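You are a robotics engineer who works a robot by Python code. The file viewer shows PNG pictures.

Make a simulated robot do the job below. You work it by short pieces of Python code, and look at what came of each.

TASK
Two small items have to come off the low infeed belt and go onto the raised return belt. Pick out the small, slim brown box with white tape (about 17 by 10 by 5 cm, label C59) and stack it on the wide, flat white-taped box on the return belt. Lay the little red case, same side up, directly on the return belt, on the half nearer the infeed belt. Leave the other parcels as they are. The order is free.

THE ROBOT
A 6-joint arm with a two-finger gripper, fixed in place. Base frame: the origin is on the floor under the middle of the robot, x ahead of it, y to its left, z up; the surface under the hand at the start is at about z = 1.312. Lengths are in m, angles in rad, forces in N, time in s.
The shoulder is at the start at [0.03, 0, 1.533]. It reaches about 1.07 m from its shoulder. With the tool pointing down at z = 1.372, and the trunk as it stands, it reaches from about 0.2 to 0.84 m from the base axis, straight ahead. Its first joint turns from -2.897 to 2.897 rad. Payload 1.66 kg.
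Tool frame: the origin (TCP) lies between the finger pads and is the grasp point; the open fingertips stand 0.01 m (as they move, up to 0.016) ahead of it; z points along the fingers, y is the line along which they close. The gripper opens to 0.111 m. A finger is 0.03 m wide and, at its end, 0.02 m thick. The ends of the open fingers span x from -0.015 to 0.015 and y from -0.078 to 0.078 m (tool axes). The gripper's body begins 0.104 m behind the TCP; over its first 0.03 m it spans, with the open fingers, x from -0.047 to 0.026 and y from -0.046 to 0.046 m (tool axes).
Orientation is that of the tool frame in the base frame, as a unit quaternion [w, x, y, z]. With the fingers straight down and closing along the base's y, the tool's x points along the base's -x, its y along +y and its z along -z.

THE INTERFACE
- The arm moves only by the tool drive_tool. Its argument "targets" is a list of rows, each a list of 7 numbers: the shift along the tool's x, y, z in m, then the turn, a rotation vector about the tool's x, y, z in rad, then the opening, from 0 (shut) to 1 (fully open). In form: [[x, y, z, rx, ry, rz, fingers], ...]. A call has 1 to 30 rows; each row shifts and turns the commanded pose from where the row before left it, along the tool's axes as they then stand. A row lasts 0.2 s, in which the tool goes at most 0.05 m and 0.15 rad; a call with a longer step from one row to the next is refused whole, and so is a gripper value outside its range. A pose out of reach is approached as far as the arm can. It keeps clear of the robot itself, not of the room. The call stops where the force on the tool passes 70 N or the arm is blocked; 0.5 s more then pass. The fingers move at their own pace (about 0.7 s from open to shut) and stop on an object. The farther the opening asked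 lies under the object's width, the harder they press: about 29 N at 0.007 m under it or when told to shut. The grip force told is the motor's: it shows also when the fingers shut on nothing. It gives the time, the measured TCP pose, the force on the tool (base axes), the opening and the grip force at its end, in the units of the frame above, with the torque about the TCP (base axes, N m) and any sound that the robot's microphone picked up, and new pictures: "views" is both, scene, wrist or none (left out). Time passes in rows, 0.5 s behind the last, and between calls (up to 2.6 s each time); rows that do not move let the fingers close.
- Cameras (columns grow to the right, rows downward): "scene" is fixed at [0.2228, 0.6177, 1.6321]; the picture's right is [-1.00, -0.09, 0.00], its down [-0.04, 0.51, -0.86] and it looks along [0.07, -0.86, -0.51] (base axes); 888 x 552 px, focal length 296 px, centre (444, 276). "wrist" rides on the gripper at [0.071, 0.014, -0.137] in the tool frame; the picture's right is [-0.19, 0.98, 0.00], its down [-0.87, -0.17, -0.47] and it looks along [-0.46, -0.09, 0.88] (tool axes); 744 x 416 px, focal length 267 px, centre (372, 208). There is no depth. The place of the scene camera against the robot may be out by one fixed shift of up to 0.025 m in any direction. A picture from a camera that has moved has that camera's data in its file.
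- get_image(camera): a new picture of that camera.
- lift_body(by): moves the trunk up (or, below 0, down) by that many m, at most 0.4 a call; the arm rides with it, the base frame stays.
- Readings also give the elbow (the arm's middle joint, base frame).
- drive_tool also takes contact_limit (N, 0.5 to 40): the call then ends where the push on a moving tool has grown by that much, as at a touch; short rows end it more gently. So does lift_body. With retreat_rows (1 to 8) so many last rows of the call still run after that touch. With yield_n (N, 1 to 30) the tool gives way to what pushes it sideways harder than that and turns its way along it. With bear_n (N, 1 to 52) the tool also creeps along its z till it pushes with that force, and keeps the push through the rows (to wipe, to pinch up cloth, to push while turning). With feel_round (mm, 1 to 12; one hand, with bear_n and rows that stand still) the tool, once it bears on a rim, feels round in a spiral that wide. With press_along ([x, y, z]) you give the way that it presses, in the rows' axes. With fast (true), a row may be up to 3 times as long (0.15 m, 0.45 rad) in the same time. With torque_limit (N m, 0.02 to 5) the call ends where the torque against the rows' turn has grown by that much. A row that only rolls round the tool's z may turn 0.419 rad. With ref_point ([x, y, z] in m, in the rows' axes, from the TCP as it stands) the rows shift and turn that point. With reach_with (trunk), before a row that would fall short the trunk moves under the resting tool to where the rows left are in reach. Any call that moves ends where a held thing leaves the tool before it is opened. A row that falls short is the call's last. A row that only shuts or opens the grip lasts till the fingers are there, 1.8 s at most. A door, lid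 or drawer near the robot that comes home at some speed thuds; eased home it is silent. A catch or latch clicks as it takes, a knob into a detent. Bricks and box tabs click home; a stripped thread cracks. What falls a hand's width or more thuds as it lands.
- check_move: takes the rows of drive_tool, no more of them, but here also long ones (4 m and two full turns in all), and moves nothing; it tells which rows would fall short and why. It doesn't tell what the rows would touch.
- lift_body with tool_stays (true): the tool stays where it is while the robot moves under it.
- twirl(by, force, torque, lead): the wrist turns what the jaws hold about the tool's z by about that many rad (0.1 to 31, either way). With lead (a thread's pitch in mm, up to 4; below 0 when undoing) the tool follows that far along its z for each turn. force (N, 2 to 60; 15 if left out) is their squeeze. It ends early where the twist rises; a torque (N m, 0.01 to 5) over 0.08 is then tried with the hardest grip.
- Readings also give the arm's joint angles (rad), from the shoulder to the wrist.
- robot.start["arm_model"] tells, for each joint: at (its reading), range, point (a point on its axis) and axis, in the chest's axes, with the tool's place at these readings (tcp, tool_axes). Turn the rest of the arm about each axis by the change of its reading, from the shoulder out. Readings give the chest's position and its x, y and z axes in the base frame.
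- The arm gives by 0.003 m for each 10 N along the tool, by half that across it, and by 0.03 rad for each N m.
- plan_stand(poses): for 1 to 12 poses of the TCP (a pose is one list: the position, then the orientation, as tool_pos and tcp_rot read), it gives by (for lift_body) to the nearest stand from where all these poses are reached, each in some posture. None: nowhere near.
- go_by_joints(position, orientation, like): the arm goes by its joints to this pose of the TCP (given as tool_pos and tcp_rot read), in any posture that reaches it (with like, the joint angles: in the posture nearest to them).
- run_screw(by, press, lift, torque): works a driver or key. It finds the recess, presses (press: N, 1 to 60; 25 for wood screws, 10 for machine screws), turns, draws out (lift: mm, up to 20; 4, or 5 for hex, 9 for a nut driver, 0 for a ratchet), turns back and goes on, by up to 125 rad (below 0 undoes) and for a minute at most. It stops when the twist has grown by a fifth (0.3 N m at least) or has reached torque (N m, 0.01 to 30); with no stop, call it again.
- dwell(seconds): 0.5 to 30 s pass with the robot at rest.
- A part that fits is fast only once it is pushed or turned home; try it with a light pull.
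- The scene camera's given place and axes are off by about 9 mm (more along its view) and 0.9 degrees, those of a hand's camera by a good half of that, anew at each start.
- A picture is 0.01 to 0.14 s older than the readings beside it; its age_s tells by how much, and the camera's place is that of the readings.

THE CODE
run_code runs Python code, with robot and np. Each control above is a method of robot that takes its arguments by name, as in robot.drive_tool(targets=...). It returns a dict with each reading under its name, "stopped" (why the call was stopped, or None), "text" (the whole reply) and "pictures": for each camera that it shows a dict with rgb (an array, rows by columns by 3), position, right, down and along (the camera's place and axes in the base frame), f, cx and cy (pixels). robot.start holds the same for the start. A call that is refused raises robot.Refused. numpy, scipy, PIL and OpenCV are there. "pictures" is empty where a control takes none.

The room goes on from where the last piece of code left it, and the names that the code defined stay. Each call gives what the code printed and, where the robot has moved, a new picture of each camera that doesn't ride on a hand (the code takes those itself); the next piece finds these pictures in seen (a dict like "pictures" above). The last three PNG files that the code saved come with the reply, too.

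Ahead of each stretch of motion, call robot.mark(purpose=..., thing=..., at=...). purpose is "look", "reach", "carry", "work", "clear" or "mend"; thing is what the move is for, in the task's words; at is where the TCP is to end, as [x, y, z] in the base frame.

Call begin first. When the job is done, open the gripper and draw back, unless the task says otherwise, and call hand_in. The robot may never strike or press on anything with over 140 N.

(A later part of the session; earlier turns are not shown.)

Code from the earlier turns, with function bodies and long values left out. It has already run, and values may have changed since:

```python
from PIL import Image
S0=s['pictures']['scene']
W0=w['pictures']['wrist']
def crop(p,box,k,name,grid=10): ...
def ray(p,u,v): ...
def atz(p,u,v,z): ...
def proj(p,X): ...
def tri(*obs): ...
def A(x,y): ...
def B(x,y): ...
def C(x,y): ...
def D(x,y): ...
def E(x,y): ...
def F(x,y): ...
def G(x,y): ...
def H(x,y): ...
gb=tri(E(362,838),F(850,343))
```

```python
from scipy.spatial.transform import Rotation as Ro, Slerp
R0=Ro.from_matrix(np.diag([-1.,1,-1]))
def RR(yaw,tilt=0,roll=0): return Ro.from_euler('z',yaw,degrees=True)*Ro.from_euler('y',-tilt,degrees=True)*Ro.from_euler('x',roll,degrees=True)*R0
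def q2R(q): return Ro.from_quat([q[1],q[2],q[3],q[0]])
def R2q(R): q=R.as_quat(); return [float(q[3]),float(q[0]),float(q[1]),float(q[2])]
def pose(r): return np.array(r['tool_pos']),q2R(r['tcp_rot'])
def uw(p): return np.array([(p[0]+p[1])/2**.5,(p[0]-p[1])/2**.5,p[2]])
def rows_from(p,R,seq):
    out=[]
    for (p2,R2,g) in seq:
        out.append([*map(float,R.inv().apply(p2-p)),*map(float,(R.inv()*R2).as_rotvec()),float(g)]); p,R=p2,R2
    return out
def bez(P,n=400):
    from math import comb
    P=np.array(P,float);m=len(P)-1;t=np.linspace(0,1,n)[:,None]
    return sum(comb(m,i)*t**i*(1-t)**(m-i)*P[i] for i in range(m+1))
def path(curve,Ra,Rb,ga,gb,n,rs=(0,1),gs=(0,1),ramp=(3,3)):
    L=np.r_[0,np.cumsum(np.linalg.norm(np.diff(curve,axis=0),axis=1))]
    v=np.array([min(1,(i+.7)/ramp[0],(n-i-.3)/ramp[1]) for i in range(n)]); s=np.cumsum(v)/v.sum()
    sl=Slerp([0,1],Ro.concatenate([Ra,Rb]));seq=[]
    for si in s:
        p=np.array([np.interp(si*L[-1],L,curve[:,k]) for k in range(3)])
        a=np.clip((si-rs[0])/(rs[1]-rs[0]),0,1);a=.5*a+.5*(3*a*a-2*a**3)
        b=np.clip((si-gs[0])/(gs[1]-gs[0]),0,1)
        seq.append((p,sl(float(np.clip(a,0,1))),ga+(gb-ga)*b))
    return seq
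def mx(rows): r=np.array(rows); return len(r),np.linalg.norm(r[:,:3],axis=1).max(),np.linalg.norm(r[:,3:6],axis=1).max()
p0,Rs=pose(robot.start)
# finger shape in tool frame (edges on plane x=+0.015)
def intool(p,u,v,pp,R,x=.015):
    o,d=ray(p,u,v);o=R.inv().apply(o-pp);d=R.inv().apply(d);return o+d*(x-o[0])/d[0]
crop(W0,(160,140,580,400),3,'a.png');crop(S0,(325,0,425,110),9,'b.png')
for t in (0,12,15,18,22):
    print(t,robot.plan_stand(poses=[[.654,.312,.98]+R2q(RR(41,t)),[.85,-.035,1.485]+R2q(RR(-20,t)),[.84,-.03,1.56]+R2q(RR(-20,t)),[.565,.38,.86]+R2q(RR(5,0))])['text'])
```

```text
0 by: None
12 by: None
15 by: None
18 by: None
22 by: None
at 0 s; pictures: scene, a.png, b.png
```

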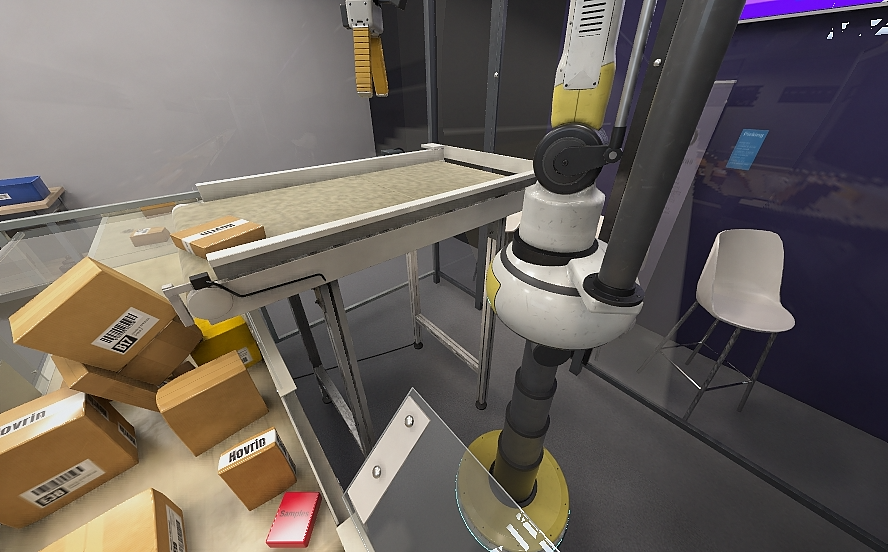

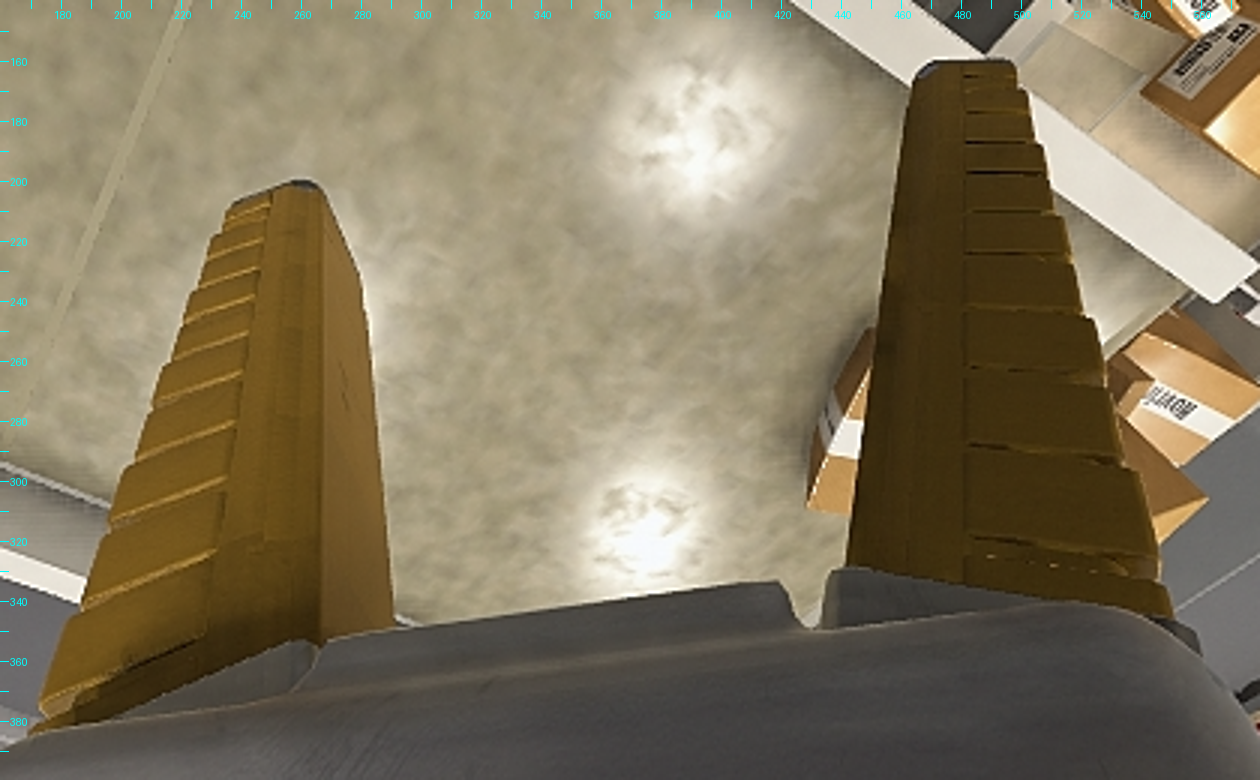

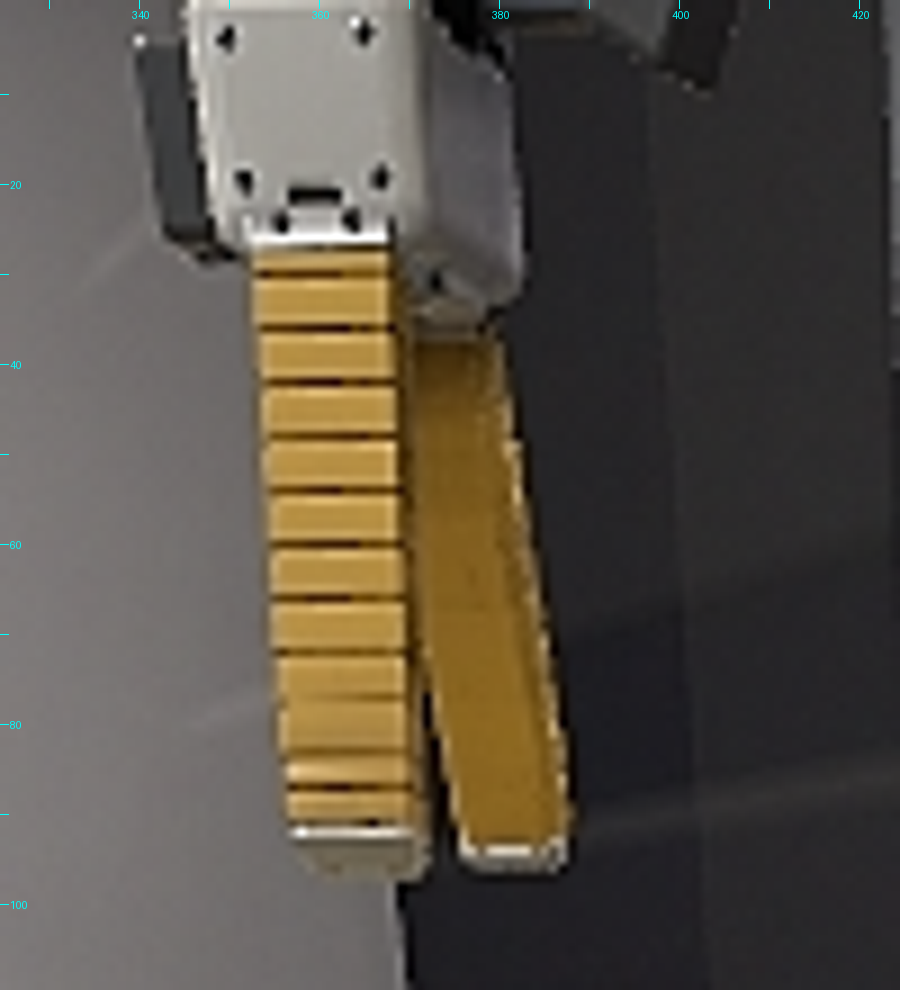

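```python
def I(x,y): return (W0,160+x/3-.5,140+y/3-.5)
for q in [(322,190),(322,640),(228,205),(35,720),(912,80),(846,565),(1015,65),(1170,610)]: print(q,intool(*I(*q),p0,Rs))
def ps(p,R): return robot.plan_stand(poses=[list(map(float,p))+R2q(R)])['text']
for t in (0,12,18,25):
    print(t,'grasp',ps([.654,.312,.98],RR(41,t)),'place',ps([.85,-.035,1.485],RR(-20,t)),'above',ps([.84,-.03,1.56],RR(-20,t)),'red',ps([.565,.38,.86],RR(5,t)),'redplace',ps([.63,-.16,1.33],RR(-20,t)))
for t in (18,):
    print(robot.check_move(targets=rows_from(p0,Rs,[(np.array([.55,.25,1.4]),RR(41,t),1),(np.array([.62,.29,1.15]),RR(41,t),1),(np.array([.654,.312,.98]),RR(41,t),1)]))['text'])
    print(robot.check_move(targets=rows_from(p0,Rs,[(np.array([.55,.25,1.4]),RR(5,0),1),(np.array([.565,.38,.86]),RR(5,0),1)]))['text'])
    print(robot.check_move(targets=rows_from(p0,Rs,[(np.array([.84,-.03,1.56]),RR(-20,t),1),(np.array([.85,-.035,1.485]),RR(-20,t),1)]))['text'])
```

```text
(322, 190) [ 0.015  -0.0579 -0.0014]
(322, 640) [ 0.015  -0.0232 -0.096 ]
(228, 205) [ 0.015  -0.0774 -0.0006]
(35, 720) [ 0.015  -0.0463 -0.1   ]
(912, 80) [0.015  0.0539 0.0009]
(846, 565) [ 0.015   0.02   -0.0952]
(1015, 65) [ 0.015   0.0714 -0.0006]
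(1170, 610) [ 0.015   0.0408 -0.1019]
0 grasp by: -0.3 place by: None above by: None red by: -0.4 redplace by: 0.0
12 grasp by: -0.2 place by: None above by: None red by: -0.2 redplace by: 0.0
18 grasp by: -0.1 place by: 0.0 above by: None red by: -0.2 redplace by: 0.0
25 grasp by: -0.1 place by: 0.0 above by: 0.0 red by: -0.2 redplace by: 0.0
would fall short: row 3 (row 3: joint 2 at its end (1 is at the shoulder); short by 0.042 m and 0.0 rad; the last pose is in reach with the trunk moved by -0.05 m; with reach_with the robot looks for a place from which the rows are in reach)
would fall short: row 2 (row 2: joint 2 at its end (1 is at the shoulder); short by 0.162 m and 0.0 rad; the last pose is in reach with the trunk moved by -0.2 m; with reach_with the robot looks for a place from which the rows are in reach)
every row is in reach
at 0 s; pictures: scene
```

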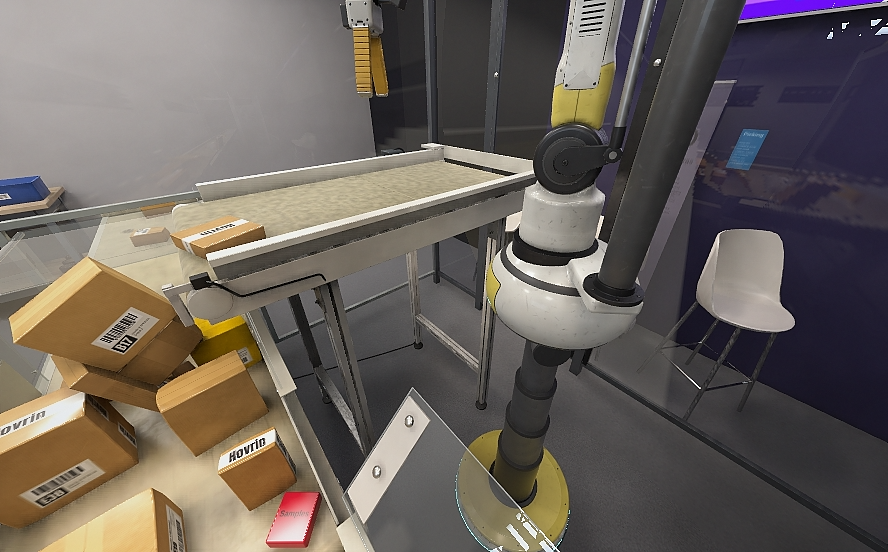

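```python
def xy(u,w,z): return np.array([(u+w)/2**.5,(u-w)/2**.5,z])
def ik(p,R,zs):
    wv=p-.25*R.apply([0,0,1])-np.array([.03,0,zs]);r=np.hypot(*wv[:2]);d=np.linalg.norm(wv)
    return round(d,3),round(np.arctan2(r,wv[2])-np.arccos(min(1,(.3744**2+d*d-.4455**2)/(2*.3744*d))),3)
T=24
print(ik(np.array([.654,.312,.98]),RR(41,T),1.533),ik(np.array([.85,-.035,1.485]),RR(-20,T),1.533))
pre=xy(.645,.23,1.14);Rg=RR(41,T)
seq=path(bez([p0,xy(.40,.20,1.65),xy(.58,.20,1.42),pre]),Rs,Rg,1,.75,22,rs=(0,.85),gs=(.2,.7))
rows=rows_from(p0,Rs,seq);print(mx(rows));print(np.array([uw(s[0]) for s in seq[::2]]))
ck=robot.check_move(targets=rows)['text'];print(ck)
def show(r): print({k:r[k] for k in ('stopped','time','tool_pos','tcp_rot','ft_force','ft_torque','finger_gap','gripper_force','joint angles','chest position')}); print([l for l in r['text'].split('\n') if 'sound' in l or 'mean' in l or 'hear' in l])
if 'every row' in ck:
    robot.mark(purpose='reach',thing='slim brown box with white tape (C59)',at=[.654,.312,.98])
    r=robot.drive_tool(targets=rows,views='both');show(r);cmd=(pre,Rg)
    W1=r['pictures']['wrist'];S1=r['pictures']['scene'];r1=r
    Image.fromarray(W1['rgb']).resize((1488,832),Image.LANCZOS).save('w.png');crop(S1,(150,200,450,552),4,'a.png')
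```

```text
(np.float64(0.682), np.float64(1.418)) (np.float64(0.747), np.float64(0.859))
(22, np.float64(0.04141899706152753), np.float64(0.06245971008392003))
[[0.1934 0.4398 1.6412]
 [0.2346 0.3953 1.639 ]
 [0.2943 0.3398 1.6251]
 [0.3562 0.293  1.5966]
 [0.417  0.2575 1.5531]
 [0.4731 0.2341 1.4971]
 [0.5224 0.2213 1.4319]
 [0.5644 0.2166 1.3607]
 [0.5991 0.218  1.2855]
 [0.6268 0.2234 1.2077]
 [0.6428 0.229  1.1494]]
every row is in reach
{'stopped': None, 'time': 4.9, 'tool_pos': [0.6173, 0.2936, 1.1396], 'tcp_rot': [0.196, -0.344, 0.915, 0.073], 'ft_force': [0.0, -0.2, -0.2], 'ft_torque': [0.02, 0.0, 0.03], 'finger_gap': 0.0838, 'gripper_force': 0.5, 'joint angles': [-0.419, 1.133, 0.0, 2.786, 0.131, 1.169, -0.326], 'chest position': [0.0001, -0.0011, 1.5337]}
[]
at 5 s; pictures: scene, w.png, a.png
```

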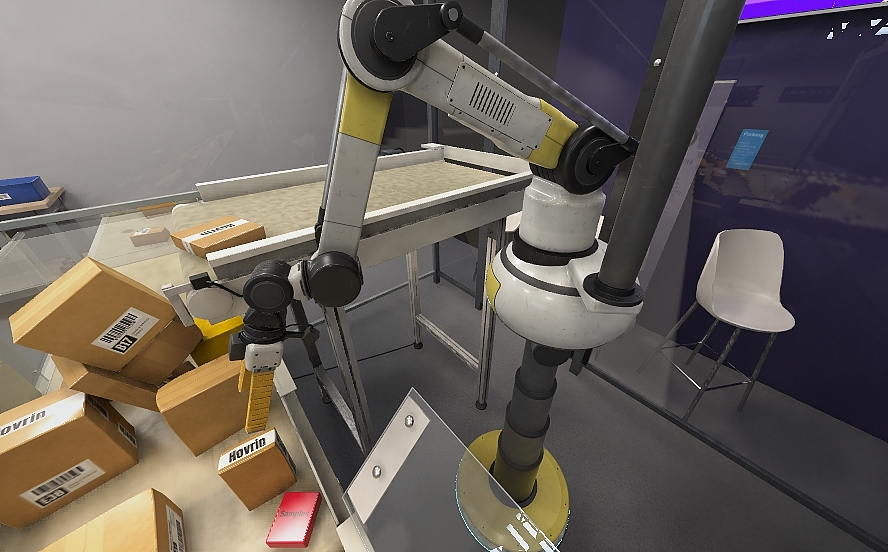

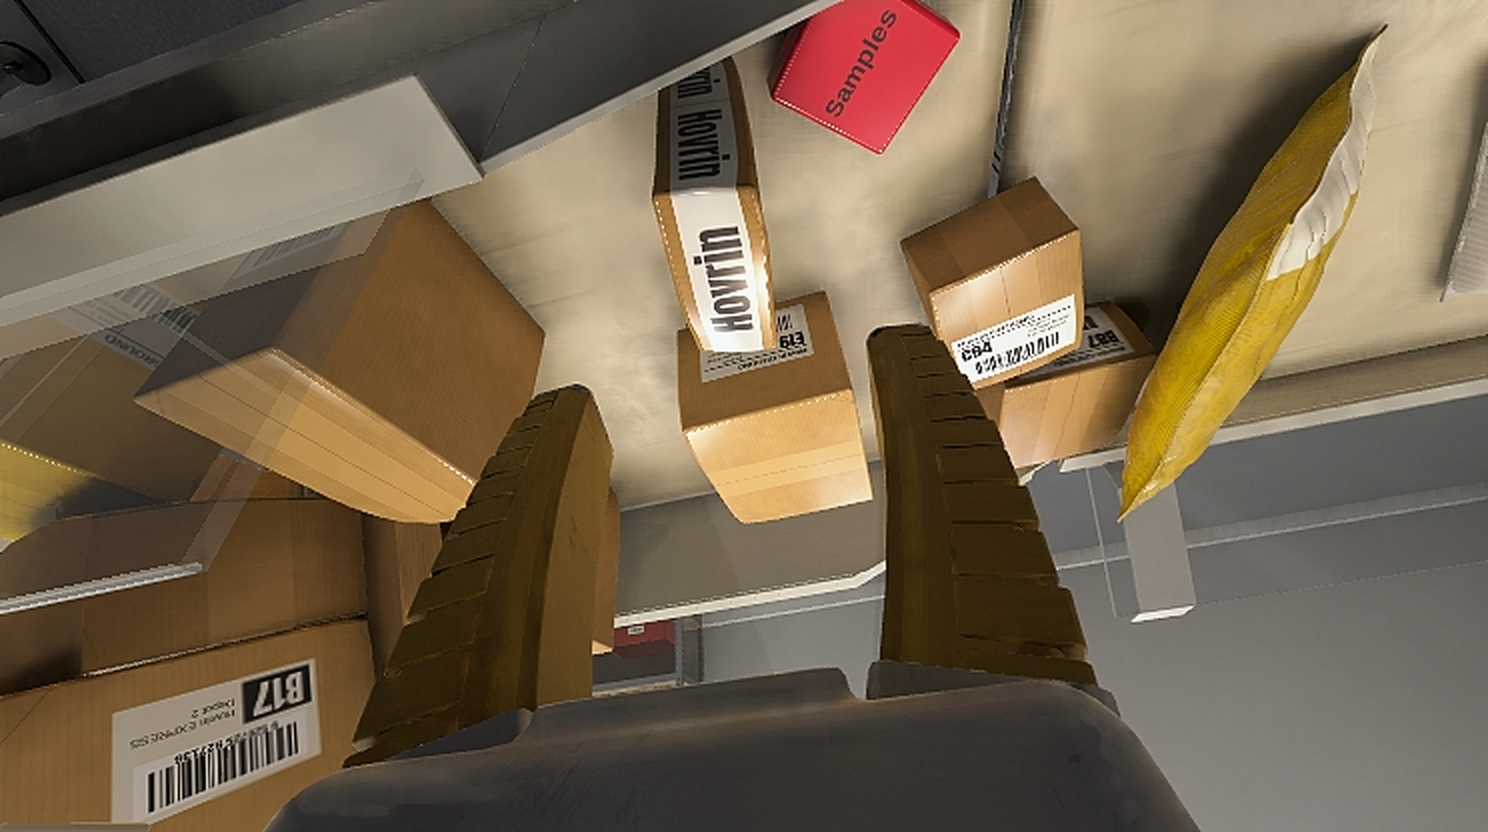

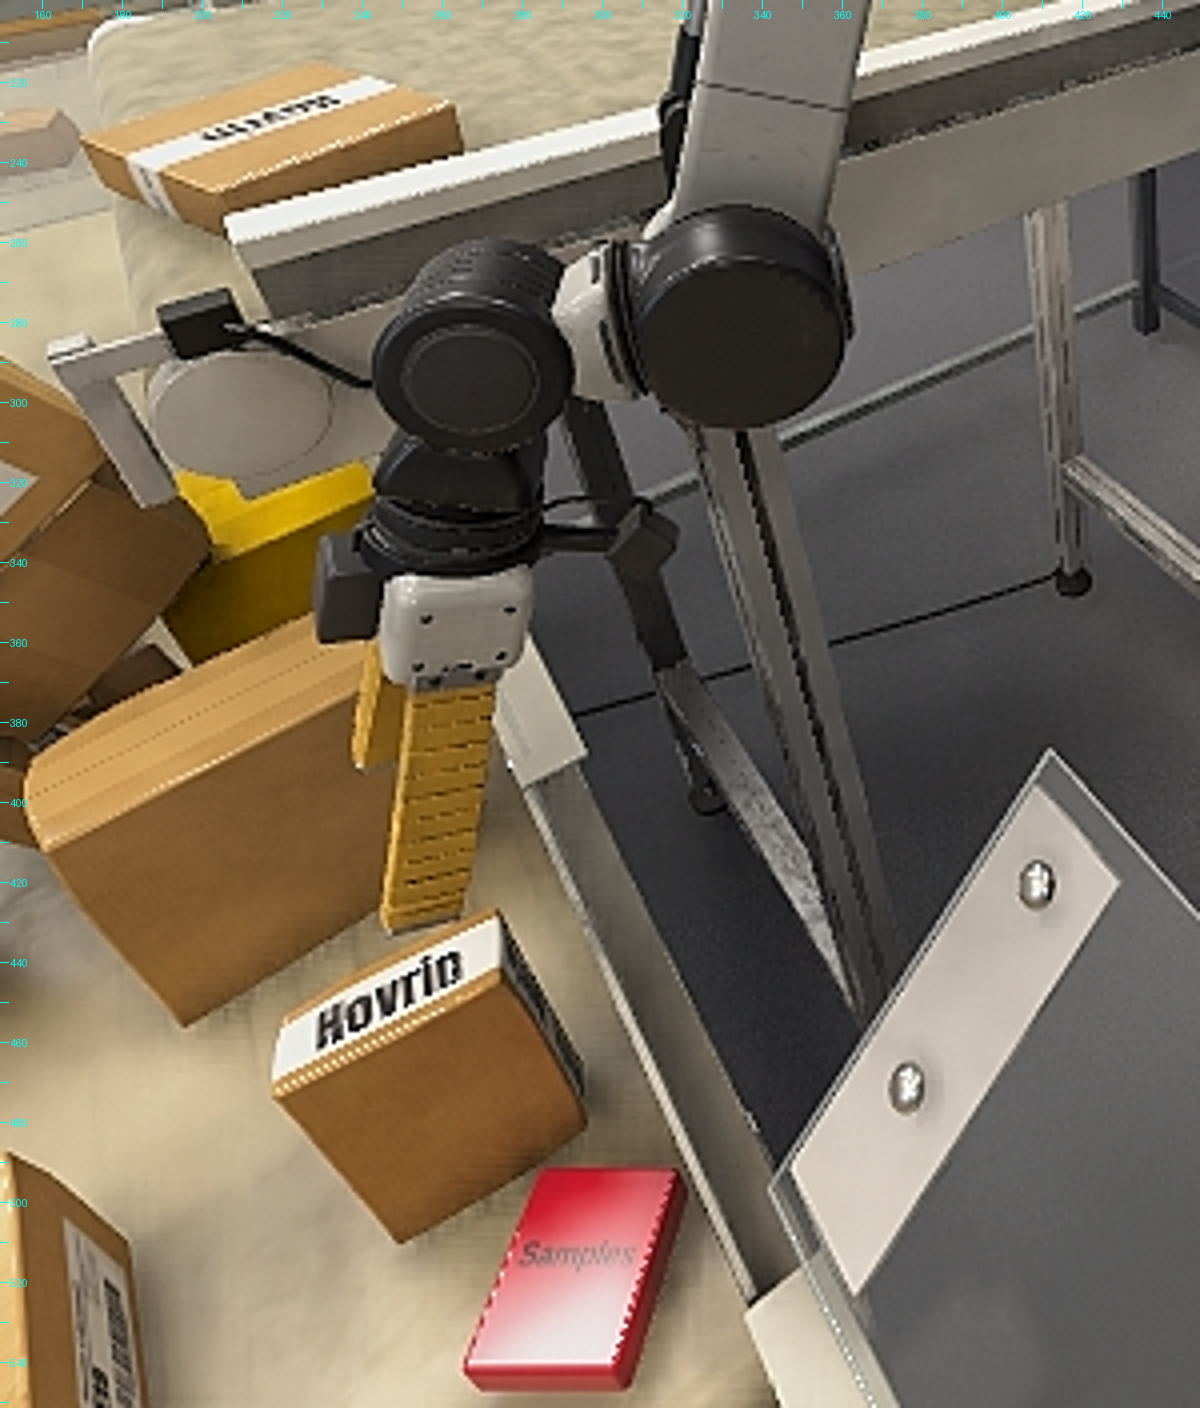

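```python
crop(W1,(310,0,500,190),7,'a.png');crop(S1,(225,340,305,440),12,'b.png');crop(W1,(180,0,440,240),5,'c.png')
def ik(p,R,zs):
    wv=np.array(p)-.25*R.apply([0,0,1])-np.array([.03,0,zs]);r=np.hypot(*wv[:2])-.1;d=np.hypot(r,wv[2]);a=np.arctan2(r,wv[2]);L1,L2=.3744,.3457
    return np.array([d,a-np.arccos(min(1,(L1**2+d*d-L2**2)/(2*L1*d))),a+np.arccos(min(1,(L2**2+d*d-L1**2)/(2*L2*d)))])
print(ik(pre,Rg,1.5337))
for dz in (0,-.06,-.08,-.1,-.12,-.2,-.25,-.3): print(dz,ik([.654,.312,.98],Rg,1.5337+dz),ik([.85,-.035,1.485],RR(-20,T),1.5337+dz),ik([.83,-.02,1.55],RR(-20,T),1.5337+dz),ik([.565,.38,.86],RR(5,0),1.5337+dz),ik([.63,-.16,1.42],RR(-30,0),1.5337+dz))
```

```text
[0.4887 1.1334 2.7847]
0 [0.5963 1.5792 2.7706] [0.6498 0.8637 1.7556] [0.6522 0.7669 1.6429] [0.6992 1.99   2.4732] [0.5385 0.6236 2.0771]
-0.06 [0.5658 1.4227 2.7579] [0.6689 0.8404 1.6   ] [0.677  0.7706 1.4663] [0.6646 1.7709 2.5621] [0.5567 0.5555 1.9309]
-0.08 [0.5567 1.3721 2.7477] [0.6763 0.8404 1.5422] [0.6863 0.7827 1.3986] [0.6538 1.71   2.5754] [0.5641 0.5375 1.8803]
-0.1 [0.5482 1.3221 2.7346] [0.6842 0.8455 1.48  ] [0.696  0.8033 1.3231] [0.6436 1.6522 2.5835] [0.5721 0.5221 1.8288]
-0.12 [0.5402 1.2727 2.7189] [0.6926 0.8574 1.412 ] [0.7061 0.8382 1.2339] [0.6337 1.5969 2.5873] [0.5806 0.5093 1.7764]
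-0.2 [0.5152 1.0811 2.6298] [0.7308 1.0245 1.0245] [0.7505 0.9366 0.9366] [0.5995 1.3921 2.5674] [0.6201 0.4873 1.5549]
-0.25 [0.5054 0.9672 2.5546] [0.758  0.9681 0.9681] [0.7812 0.8851 0.8851] [0.5827 1.2739 2.531 ] [0.6486 0.5021 1.4019]
-0.3 [0.5004 0.8593 2.4661] [0.7874 0.9158 0.9158] [0.8138 0.8375 0.8375] [0.5698 1.162  2.4789] [0.6795 0.5501 1.2251]
at 5 s; pictures: a.png, b.png, c.png
```

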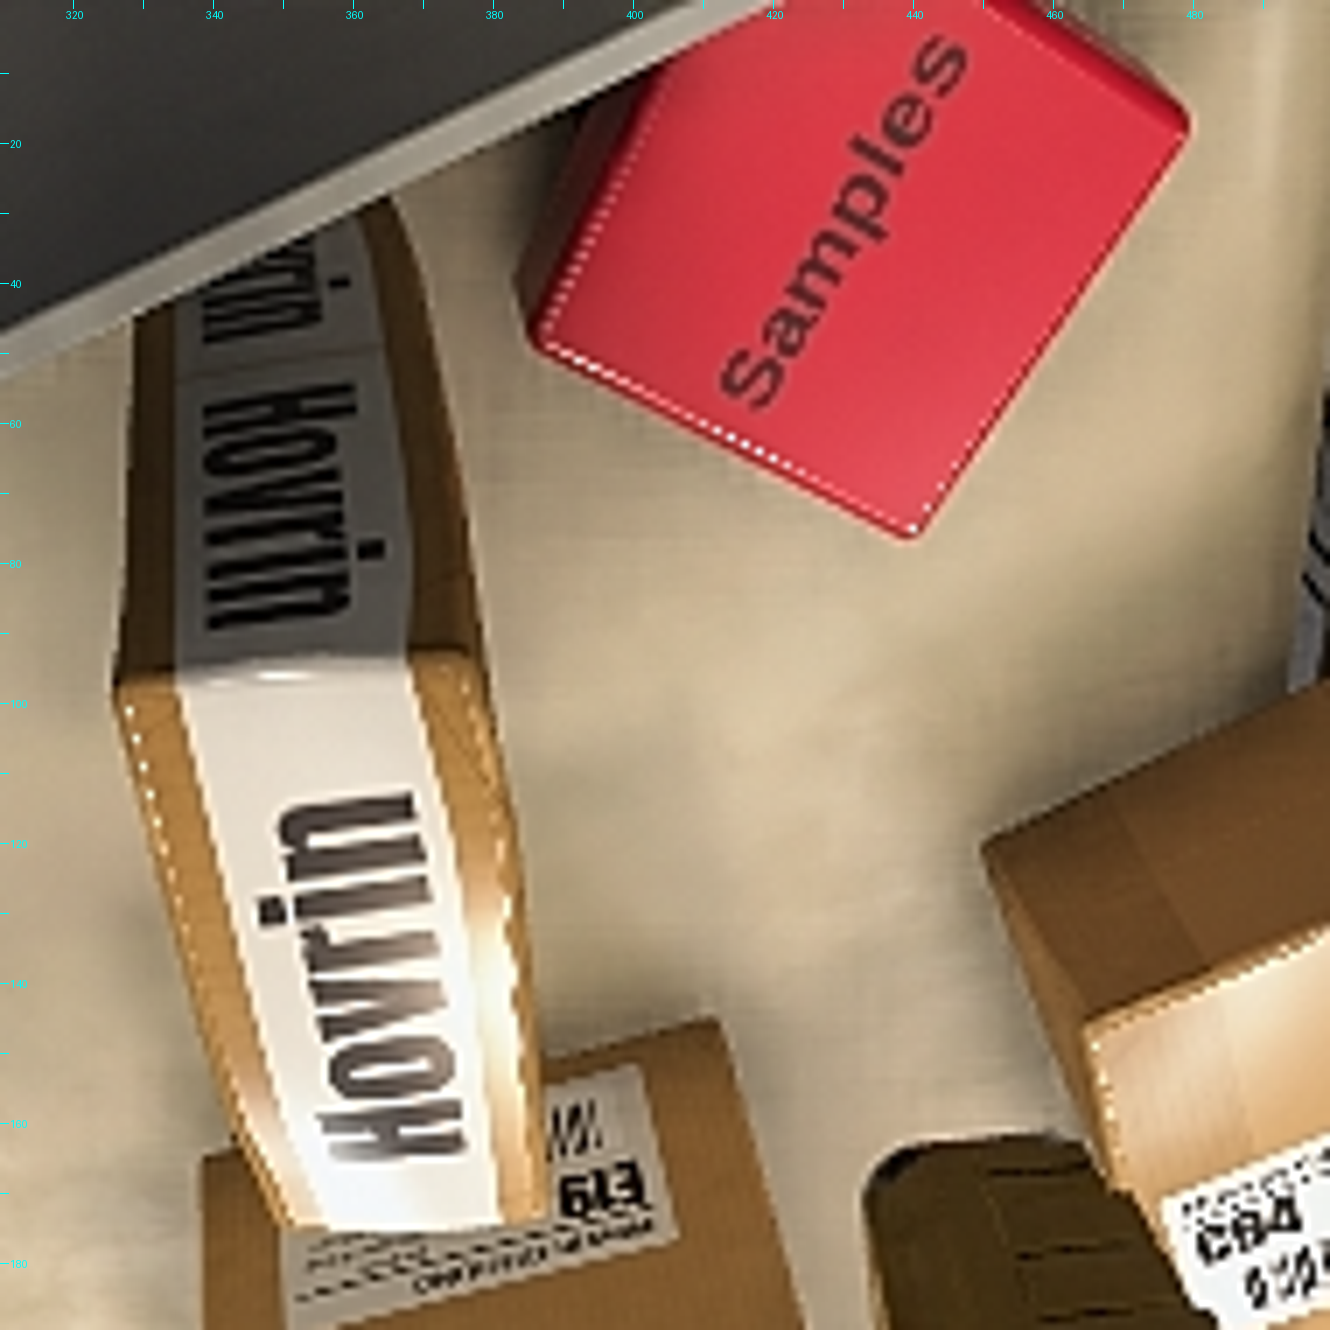

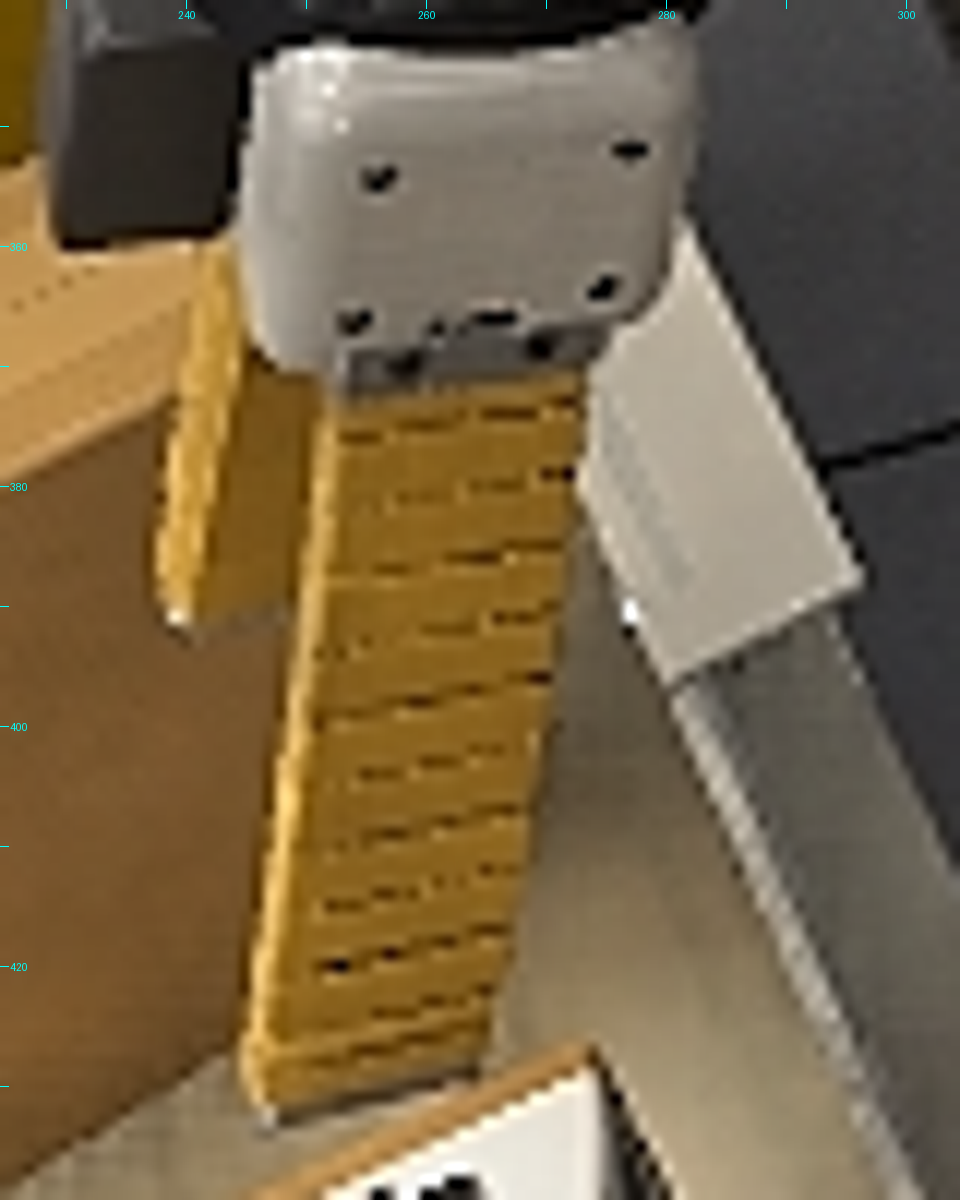

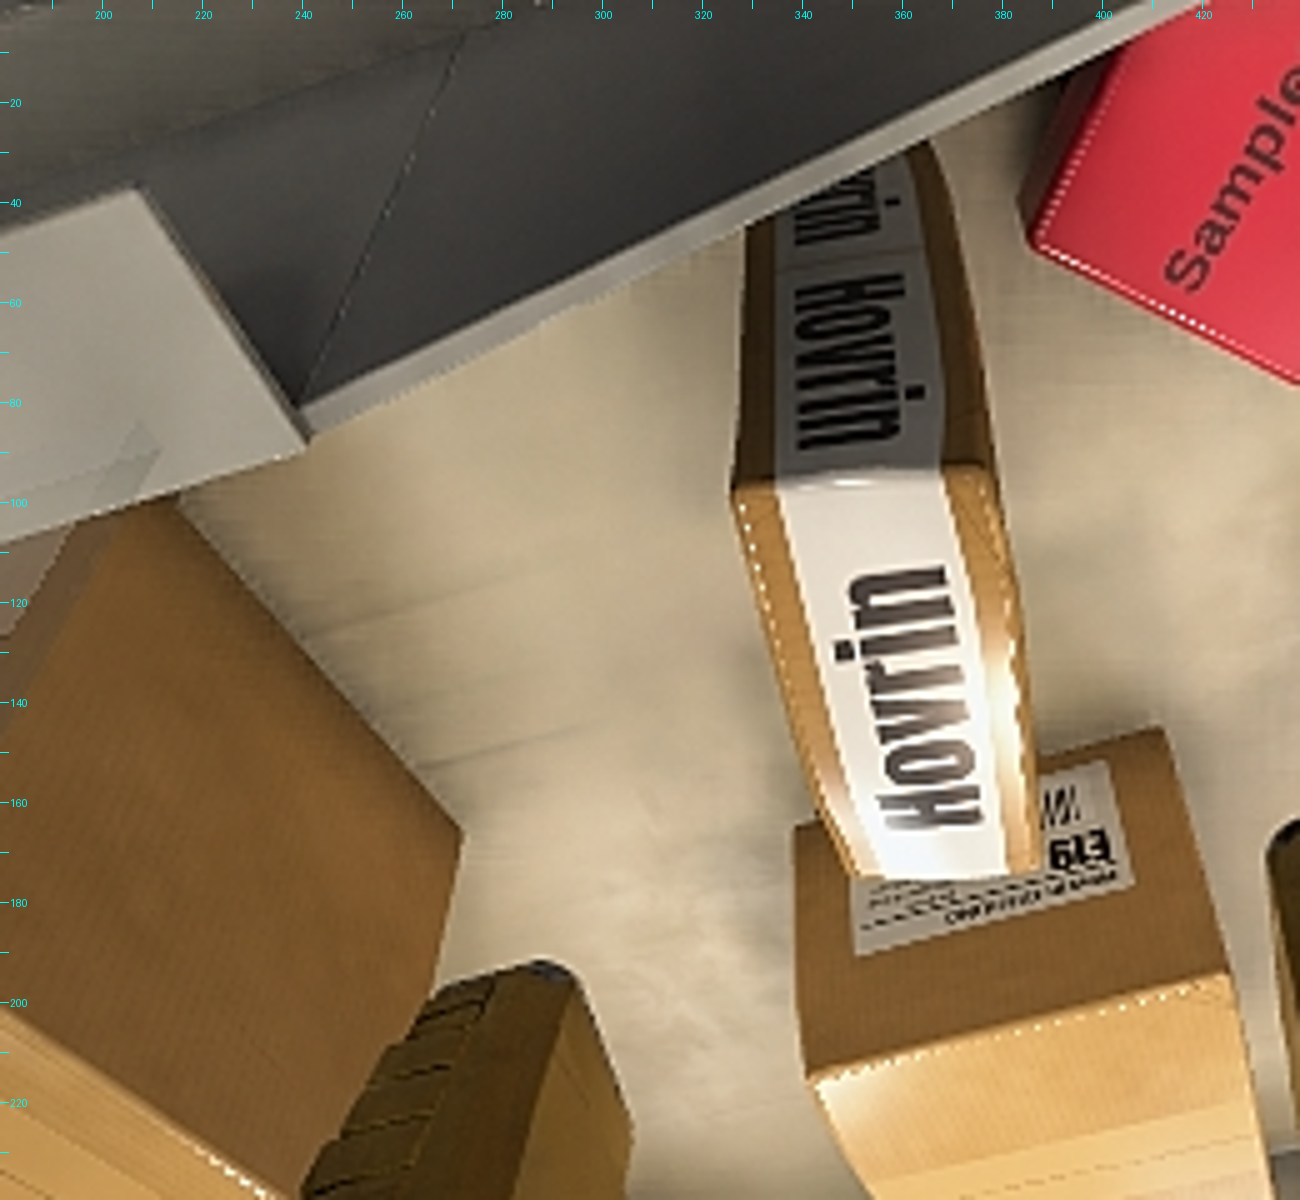

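```python
from scipy.optimize import least_squares
def J(x,y): return (W1,310+x/7-.5,y/7-.5)
def K(x,y): return (W1,180+x/5-.5,y/5-.5)
def L_(x,y): return (S0,225+x/12-.5,340+y/12-.5)
def M_(x,y): return (S0,325+x/9-.5,y/9-.5)
pts={
'b_fr':[A(592,135),B(313,607),J(113,685)],
'b_nr':[A(604,280),B(425,522),J(482,655)],
'b_nl':[A(145,515),B(588,703),J(546,1222)],
'b_fl':[A(166,352),J(283,1226)],
'b_dot':[A(452,240),B(403,649),J(272,912)],
'r_nl':[A(526,1052),B(526,388),J(915,542)],
'r_nr':[A(830,1052),B(536,185),J(1193,125)],
'r_fl':[A(684,657),J(532,348)],
'fl_in':[E(57,335),F(585,852),K(311,447)],
'fl_out':[E(135,291),F(538,812),K(135,187)],
'fl2':[E(331,990),F(935,310)],'gb':[E(362,838),F(850,343)],'bolt':[E(534,710),F(972,113)],
'e19a':[H(606,993),F(846,1103),K(810,1083)],
'e19b':[F(1067,878),K(1228,972)],
'e19c':[H(729,1082),F(720,1025),K(792,828)],
'nb':[H(785,866),K(464,832)],
'f_fr':[C(632,282),D(65,765)],'f_t1':[C(742,314),D(112,640)],'f_t2':[C(795,332),D(155,560)],
'rail_in':[C(448,597),D(1015,288)],'rail_out':[C(462,645),D(1120,203)]}
P0=(p0,Rs);P1=pose(r1)
# tool-fixed symmetric pairs seen by the scene camera: (pose, px at -x, px at +x)
pairs={'s_top':[(P0,M_(226,38),M_(364,31)),(P1,L_(378,178),L_(630,150))],
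       's_bot':[(P0,M_(245,187),M_(381,178)),(P1,L_(354,322),L_(603,287))],
       'tip':[(P0,M_(290,833),M_(413,831)),(P1,L_(272,1110),L_(482,1066))]}
wrists=[W0,W1]
def corr(p,c):
    Mx=np.array([p['right'],p['down'],p['along']]).T;M2=Mx@Ro.from_rotvec(c[3:6]).as_matrix()
    q=dict(p);q['position']=p['position']+Mx@c[:3];q['right'],q['down'],q['along']=M2.T;return q
def isw(p): return p['rgb'].shape[1]==744
def solve():
    names=list(pts);x0=np.r_[np.zeros(12),np.concatenate([tri(*pts[n])[0] for n in names]),[.015,.044,-.15,.015,.044,-.12,.014,.02,.004]]
    def res(x):
        cs,cw=x[:6],x[6:12];o=[cs[:3]/.012,cs[3:]/.01,cw[:3]/.0035,cw[3:]/.006];Sc=corr(S0,cs)
        for i,n in enumerate(names):
            for p,u,v in pts[n]: o.append((proj(corr(p,cw) if isw(p) else Sc,x[12+3*i:15+3*i])-[u,v])/.7)
        for j,n in enumerate(pairs):
            a,b,c=x[len(x)-9+3*j:][:3]
            for (pp,R),m,pl in pairs[n]:
                bb=b+((.0554 if pp is p0 else .0419) if n=='tip' else 0)
                for sg,ob in((-1,m),(1,pl)): o.append((proj(Sc,pp+R.apply([sg*a,bb,c]))-ob[1:])/(1.5 if n=='tip' else .7))
            o.append([(b-(.02 if n=='tip' else .045))/.003])
        Wc=corr(W0,cw)
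        l,rr=intool(Wc,*I(322,190)[1:],p0,Rs),intool(Wc,*I(912,80)[1:],p0,Rs);o.append([(l[1]+rr[1])/.002])
        return np.concatenate(o)
    s=least_squares(res,x0,loss='soft_l1');x=s.x
    print('rms',np.sqrt(np.mean(s.fun**2)),'scene',x[:6],'wrist',x[6:12],x[-9:])
    return x[:6],x[6:12],{n:x[12+3*i:15+3*i] for i,n in enumerate(names)}
cs,cw,X=solve()
for n in X: print(n,X[n],uw(X[n]))
bc=np.mean([X[k] for k in('b_fr','b_nr','b_nl','b_fl')],0);d=X['b_nl']+X['b_fl']-X['b_fr']-X['b_nr'];print(bc,np.degrees(np.arctan2(d[1],d[0])),np.linalg.norm(d)/2)
```

```text
rms 0.4679345282429062 scene [ 0.0046 -0.0043  0.002  -0.0192 -0.0005  0.0117] wrist [ 0.0025 -0.0051 -0.0064 -0.0035  0.0027  0.0105] [ 0.0153  0.0439 -0.1408  0.0154  0.0434 -0.1166  0.0136  0.0218  0.0062]
b_fr [0.6275 0.2695 1.0159] [0.6343 0.2532 1.0159]
b_nr [0.6025 0.3076 1.0161] [0.6435 0.2085 1.0161]
b_nl [0.6807 0.3695 1.0172] [0.7426 0.22   1.0172]
b_fl [0.7043 0.3324 1.0135] [0.7331 0.263  1.0135]
b_dot [0.6469 0.3013 1.018 ] [0.6705 0.2444 1.018 ]
r_nl [0.5993 0.4231 0.8791] [0.7229 0.1246 0.8791]
r_nr [0.5234 0.4169 0.8785] [0.6649 0.0753 0.8785]
r_fl [0.6066 0.3376 0.8788] [0.6676 0.1902 0.8788]
fl_in [0.6431 0.2072 1.031 ] [0.6012 0.3082 1.031 ]
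fl_out [0.6169 0.1811 1.0316] [0.5642 0.3082 1.0316]
fl2 [0.4525 0.4039 0.9224] [0.6056 0.0344 0.9224]
gb [0.4561 0.3583 0.9347] [0.5758 0.0691 0.9347]
bolt [0.3761 0.3432 1.0198] [0.5086 0.0233 1.0198]
e19a [0.833  0.3845 0.9696] [0.8609 0.3171 0.9696]
e19b [0.7243 0.4751 0.9741] [0.8481 0.1762 0.9741]
e19c [0.8318 0.3792 0.8508] [0.8564 0.32   0.8508]
nb [0.8894 0.2698 0.8508] [0.8197 0.4381 0.8508]
f_fr [ 0.89   -0.1313  1.3462] [0.5365 0.7221 1.3462]
f_t1 [ 0.837  -0.1111  1.3441] [0.5133 0.6703 1.3441]
f_t2 [ 0.8062 -0.0948  1.3442] [0.503  0.6371 1.3442]
rail_in [0.731  0.1371 1.3682] [0.6139 0.4199 1.3682]
rail_out [0.7081 0.1606 1.3684] [0.6143 0.3871 1.3684]
[0.6538 0.3197 1.0157] 38.85178237127165 0.09949110153043782
at 5 s; pictures: none, as the robot has not moved
```

```python
g=np.array([.657,.3222,.981]);Rg2=RR(38.7,T)
robot.mark(purpose='reach',thing='slim brown box with white tape (C59)',at=g.tolist())
r=robot.lift_body(by=-.08);show(r)
p,R=pose(r)
rows=rows_from(p,R,path(bez([p,g]),R,Rg2,.755,.755,6,rs=(0,.6),ramp=(2,3)));print(mx(rows))
ck=robot.check_move(targets=rows)['text'];print(ck)
if 'every row' in ck and not r['stopped']:
    r=robot.drive_tool(targets=rows,views='both');show(r)
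    W2=r['pictures']['wrist'];S2=r['pictures']['scene'];r2=r
    Image.fromarray(W2['rgb']).resize((1488,832),Image.LANCZOS).save('w.png');crop(S2,(170,330,400,552),5,'a.png')
```

```text
{'stopped': None, 'time': 6.4, 'tool_pos': [0.6179, 0.2945, 1.0604], 'tcp_rot': [0.196, -0.344, 0.915, 0.073], 'ft_force': [-0.1, 0.0, -0.1], 'ft_torque': [0.01, 0.0, -0.01], 'finger_gap': 0.0838, 'gripper_force': 1.4, 'joint angles': [-0.419, 1.134, 0.0, 2.786, 0.131, 1.169, -0.326], 'chest position': [-0.0001, -0.0001, 1.4537]}
[]
(6, np.float64(0.023779144891173474), np.float64(0.019576132083263125))
every row is in reach
{'stopped': None, 'time': 7.9, 'tool_pos': [0.658, 0.3213, 0.979], 'tcp_rot': [0.196, -0.321, 0.924, 0.069], 'ft_force': [-0.3, 0.0, -0.4], 'ft_torque': [-0.02, 0.01, -0.02], 'finger_gap': 0.0838, 'gripper_force': 0.7, 'joint angles': [-0.442, 1.381, 0.0, 2.73, 0.103, 1.164, -0.251], 'chest position': [0.0001, 0.0002, 1.4537]}
[]
at 8 s; pictures: scene, w.png, a.png
```

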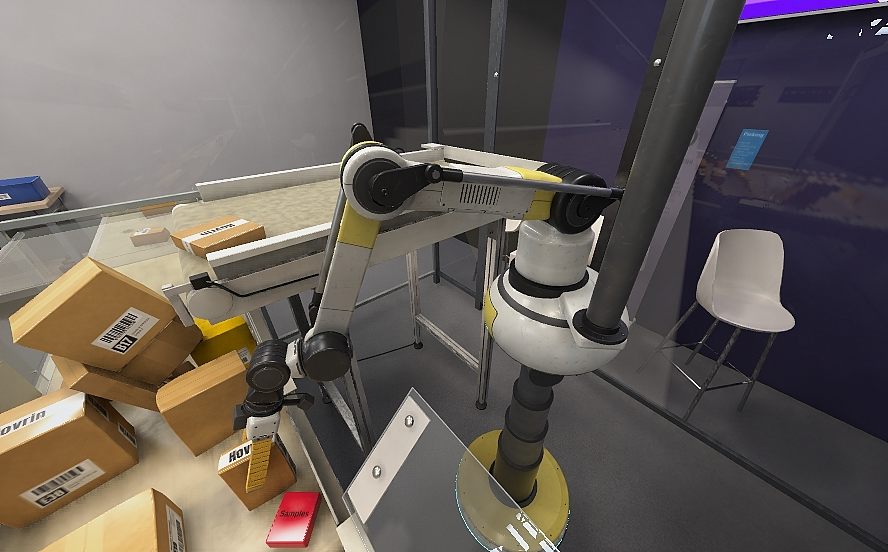

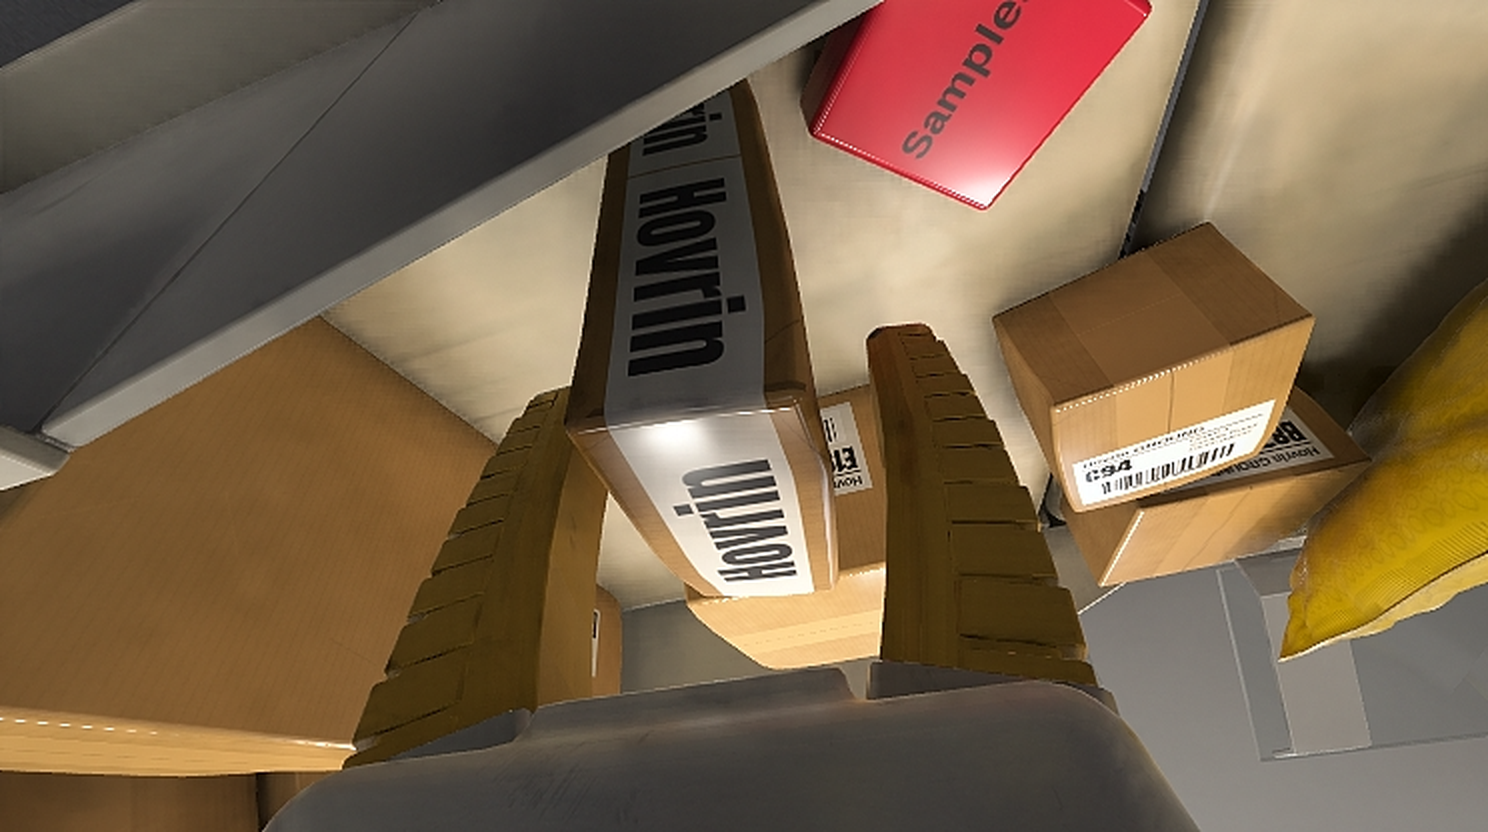

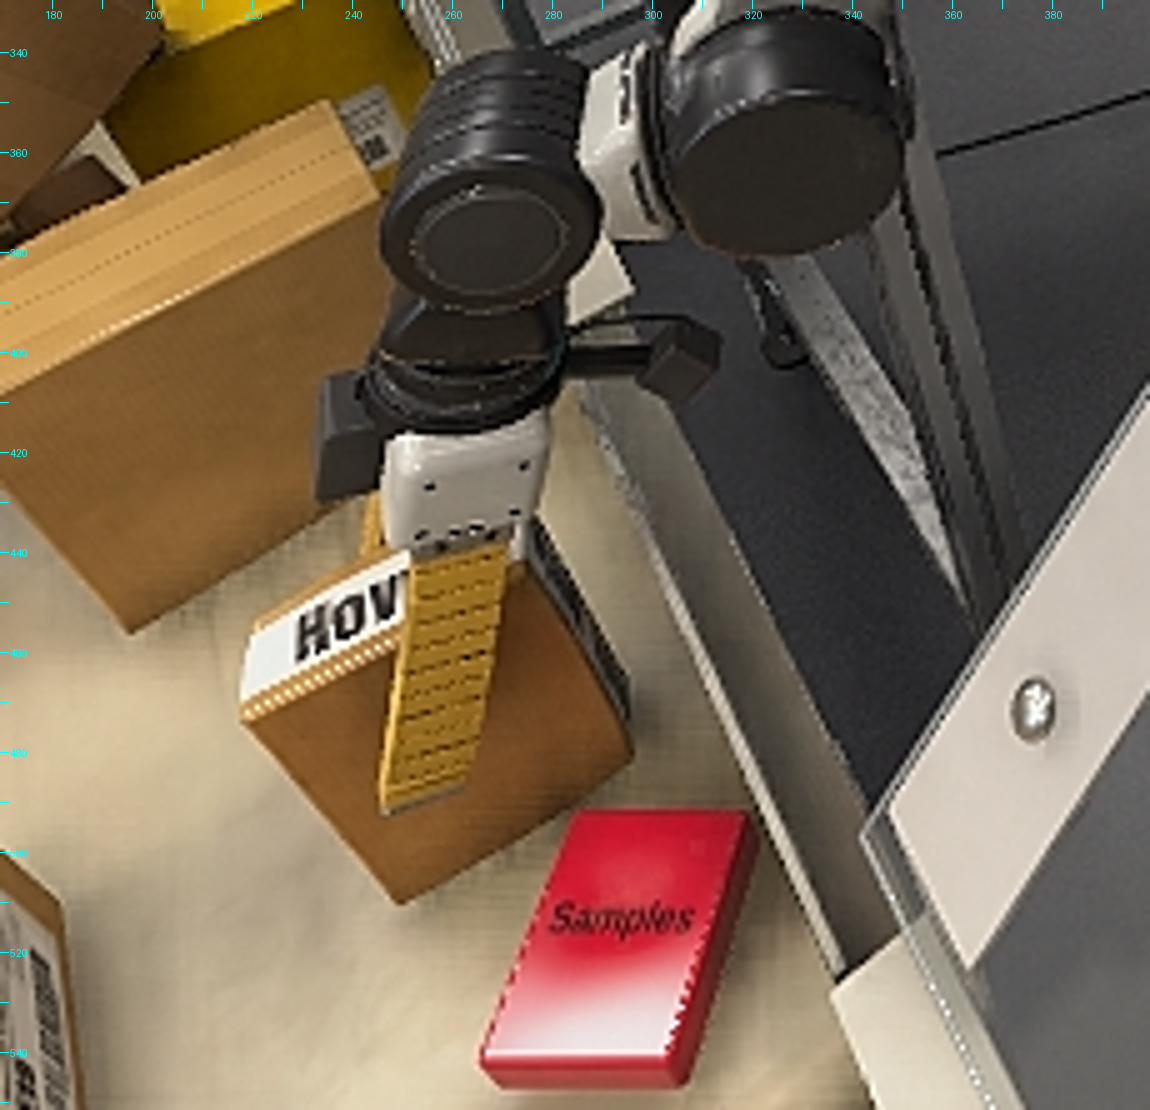

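```python
def N_(x,y): return (W2,x/2-.5,y/2-.5)
def O_(x,y): return (S0,170+x/5-.5,330+y/5-.5)
P2=pose(r2)
pts['b_fr'].append(N_(565,431));pts['b_nl'].append(N_(836,587));pts['b_dot'].append(N_(684,509));pts['r_nl'].append(N_(986,211));pts['r_nr'].append(N_(1153,9));pts['r_fl'].append(N_(809,133));pts['fl_in'].append(N_(66,460))
pairs['s_top'].append((P2,O_(430,487),O_(524,466)));pairs['s_bot'].append((P2,O_(421,537),O_(511,515)))
cs,cw,X=solve()
for k in ('b_fr','b_nr','b_nl','b_fl'): print(k,X[k],P2[1].inv().apply(X[k]-P2[0]))
for k in ('r_nl','r_nr','r_fl','fl_in','e19c','nb'): print(k,X[k])
off=np.mean([P2[1].inv().apply(X[k]-P2[0])[1] for k in ('b_fr','b_nr','b_nl','b_fl')]);print(off)
if abs(off)<.005:
    r=robot.drive_tool(targets=[[0,float(off),0,0,0,0,.58],[0,0,0,0,0,0,.3]],views='both');show(r)
    W3=r['pictures']['wrist'];S3=r['pictures']['scene'];r3=r
    Image.fromarray(W3['rgb']).resize((1488,832),Image.LANCZOS).save('w.png');crop(S3,(170,330,400,552),5,'a.png')
```

```text
rms 0.4944888406296508 scene [ 0.0067 -0.006   0.0026 -0.0205 -0.0045  0.0122] wrist [ 0.0021 -0.0044 -0.0065 -0.0056  0.0043  0.0083] [ 0.0153  0.0429 -0.1414  0.0152  0.043  -0.117   0.0137  0.0215  0.0058]
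b_fr [0.6275 0.2698 1.0193] [ 0.0346 -0.0214 -0.0596]
b_nr [0.6034 0.3078 1.0168] [ 0.0315  0.0233 -0.0553]
b_nl [0.6816 0.3699 1.0182] [-0.0603  0.0235 -0.016 ]
b_fl [0.7053 0.3329 1.0144] [-0.0549 -0.0202 -0.0143]
r_nl [0.6005 0.4235 0.8791]
r_nr [0.5244 0.4172 0.8786]
r_fl [0.608  0.3375 0.8772]
fl_in [0.6452 0.207  1.0294]
e19c [0.8334 0.3804 0.8515]
nb [0.8917 0.2709 0.8514]
0.0013083980471770128
{'stopped': None, 'time': 9.0, 'tool_pos': [0.6569, 0.3227, 0.981], 'tcp_rot': [0.198, -0.321, 0.924, 0.069], 'ft_force': [-0.4, -0.3, 2.5], 'ft_torque': [-0.03, -0.02, 0.01], 'finger_gap': 0.0473, 'gripper_force': 30.2, 'joint angles': [-0.443, 1.379, 0.0, 2.73, 0.099, 1.162, -0.248], 'chest position': [-0.0001, -0.0002, 1.4537]}
[]
at 9 s; pictures: scene, w.png, a.png
```

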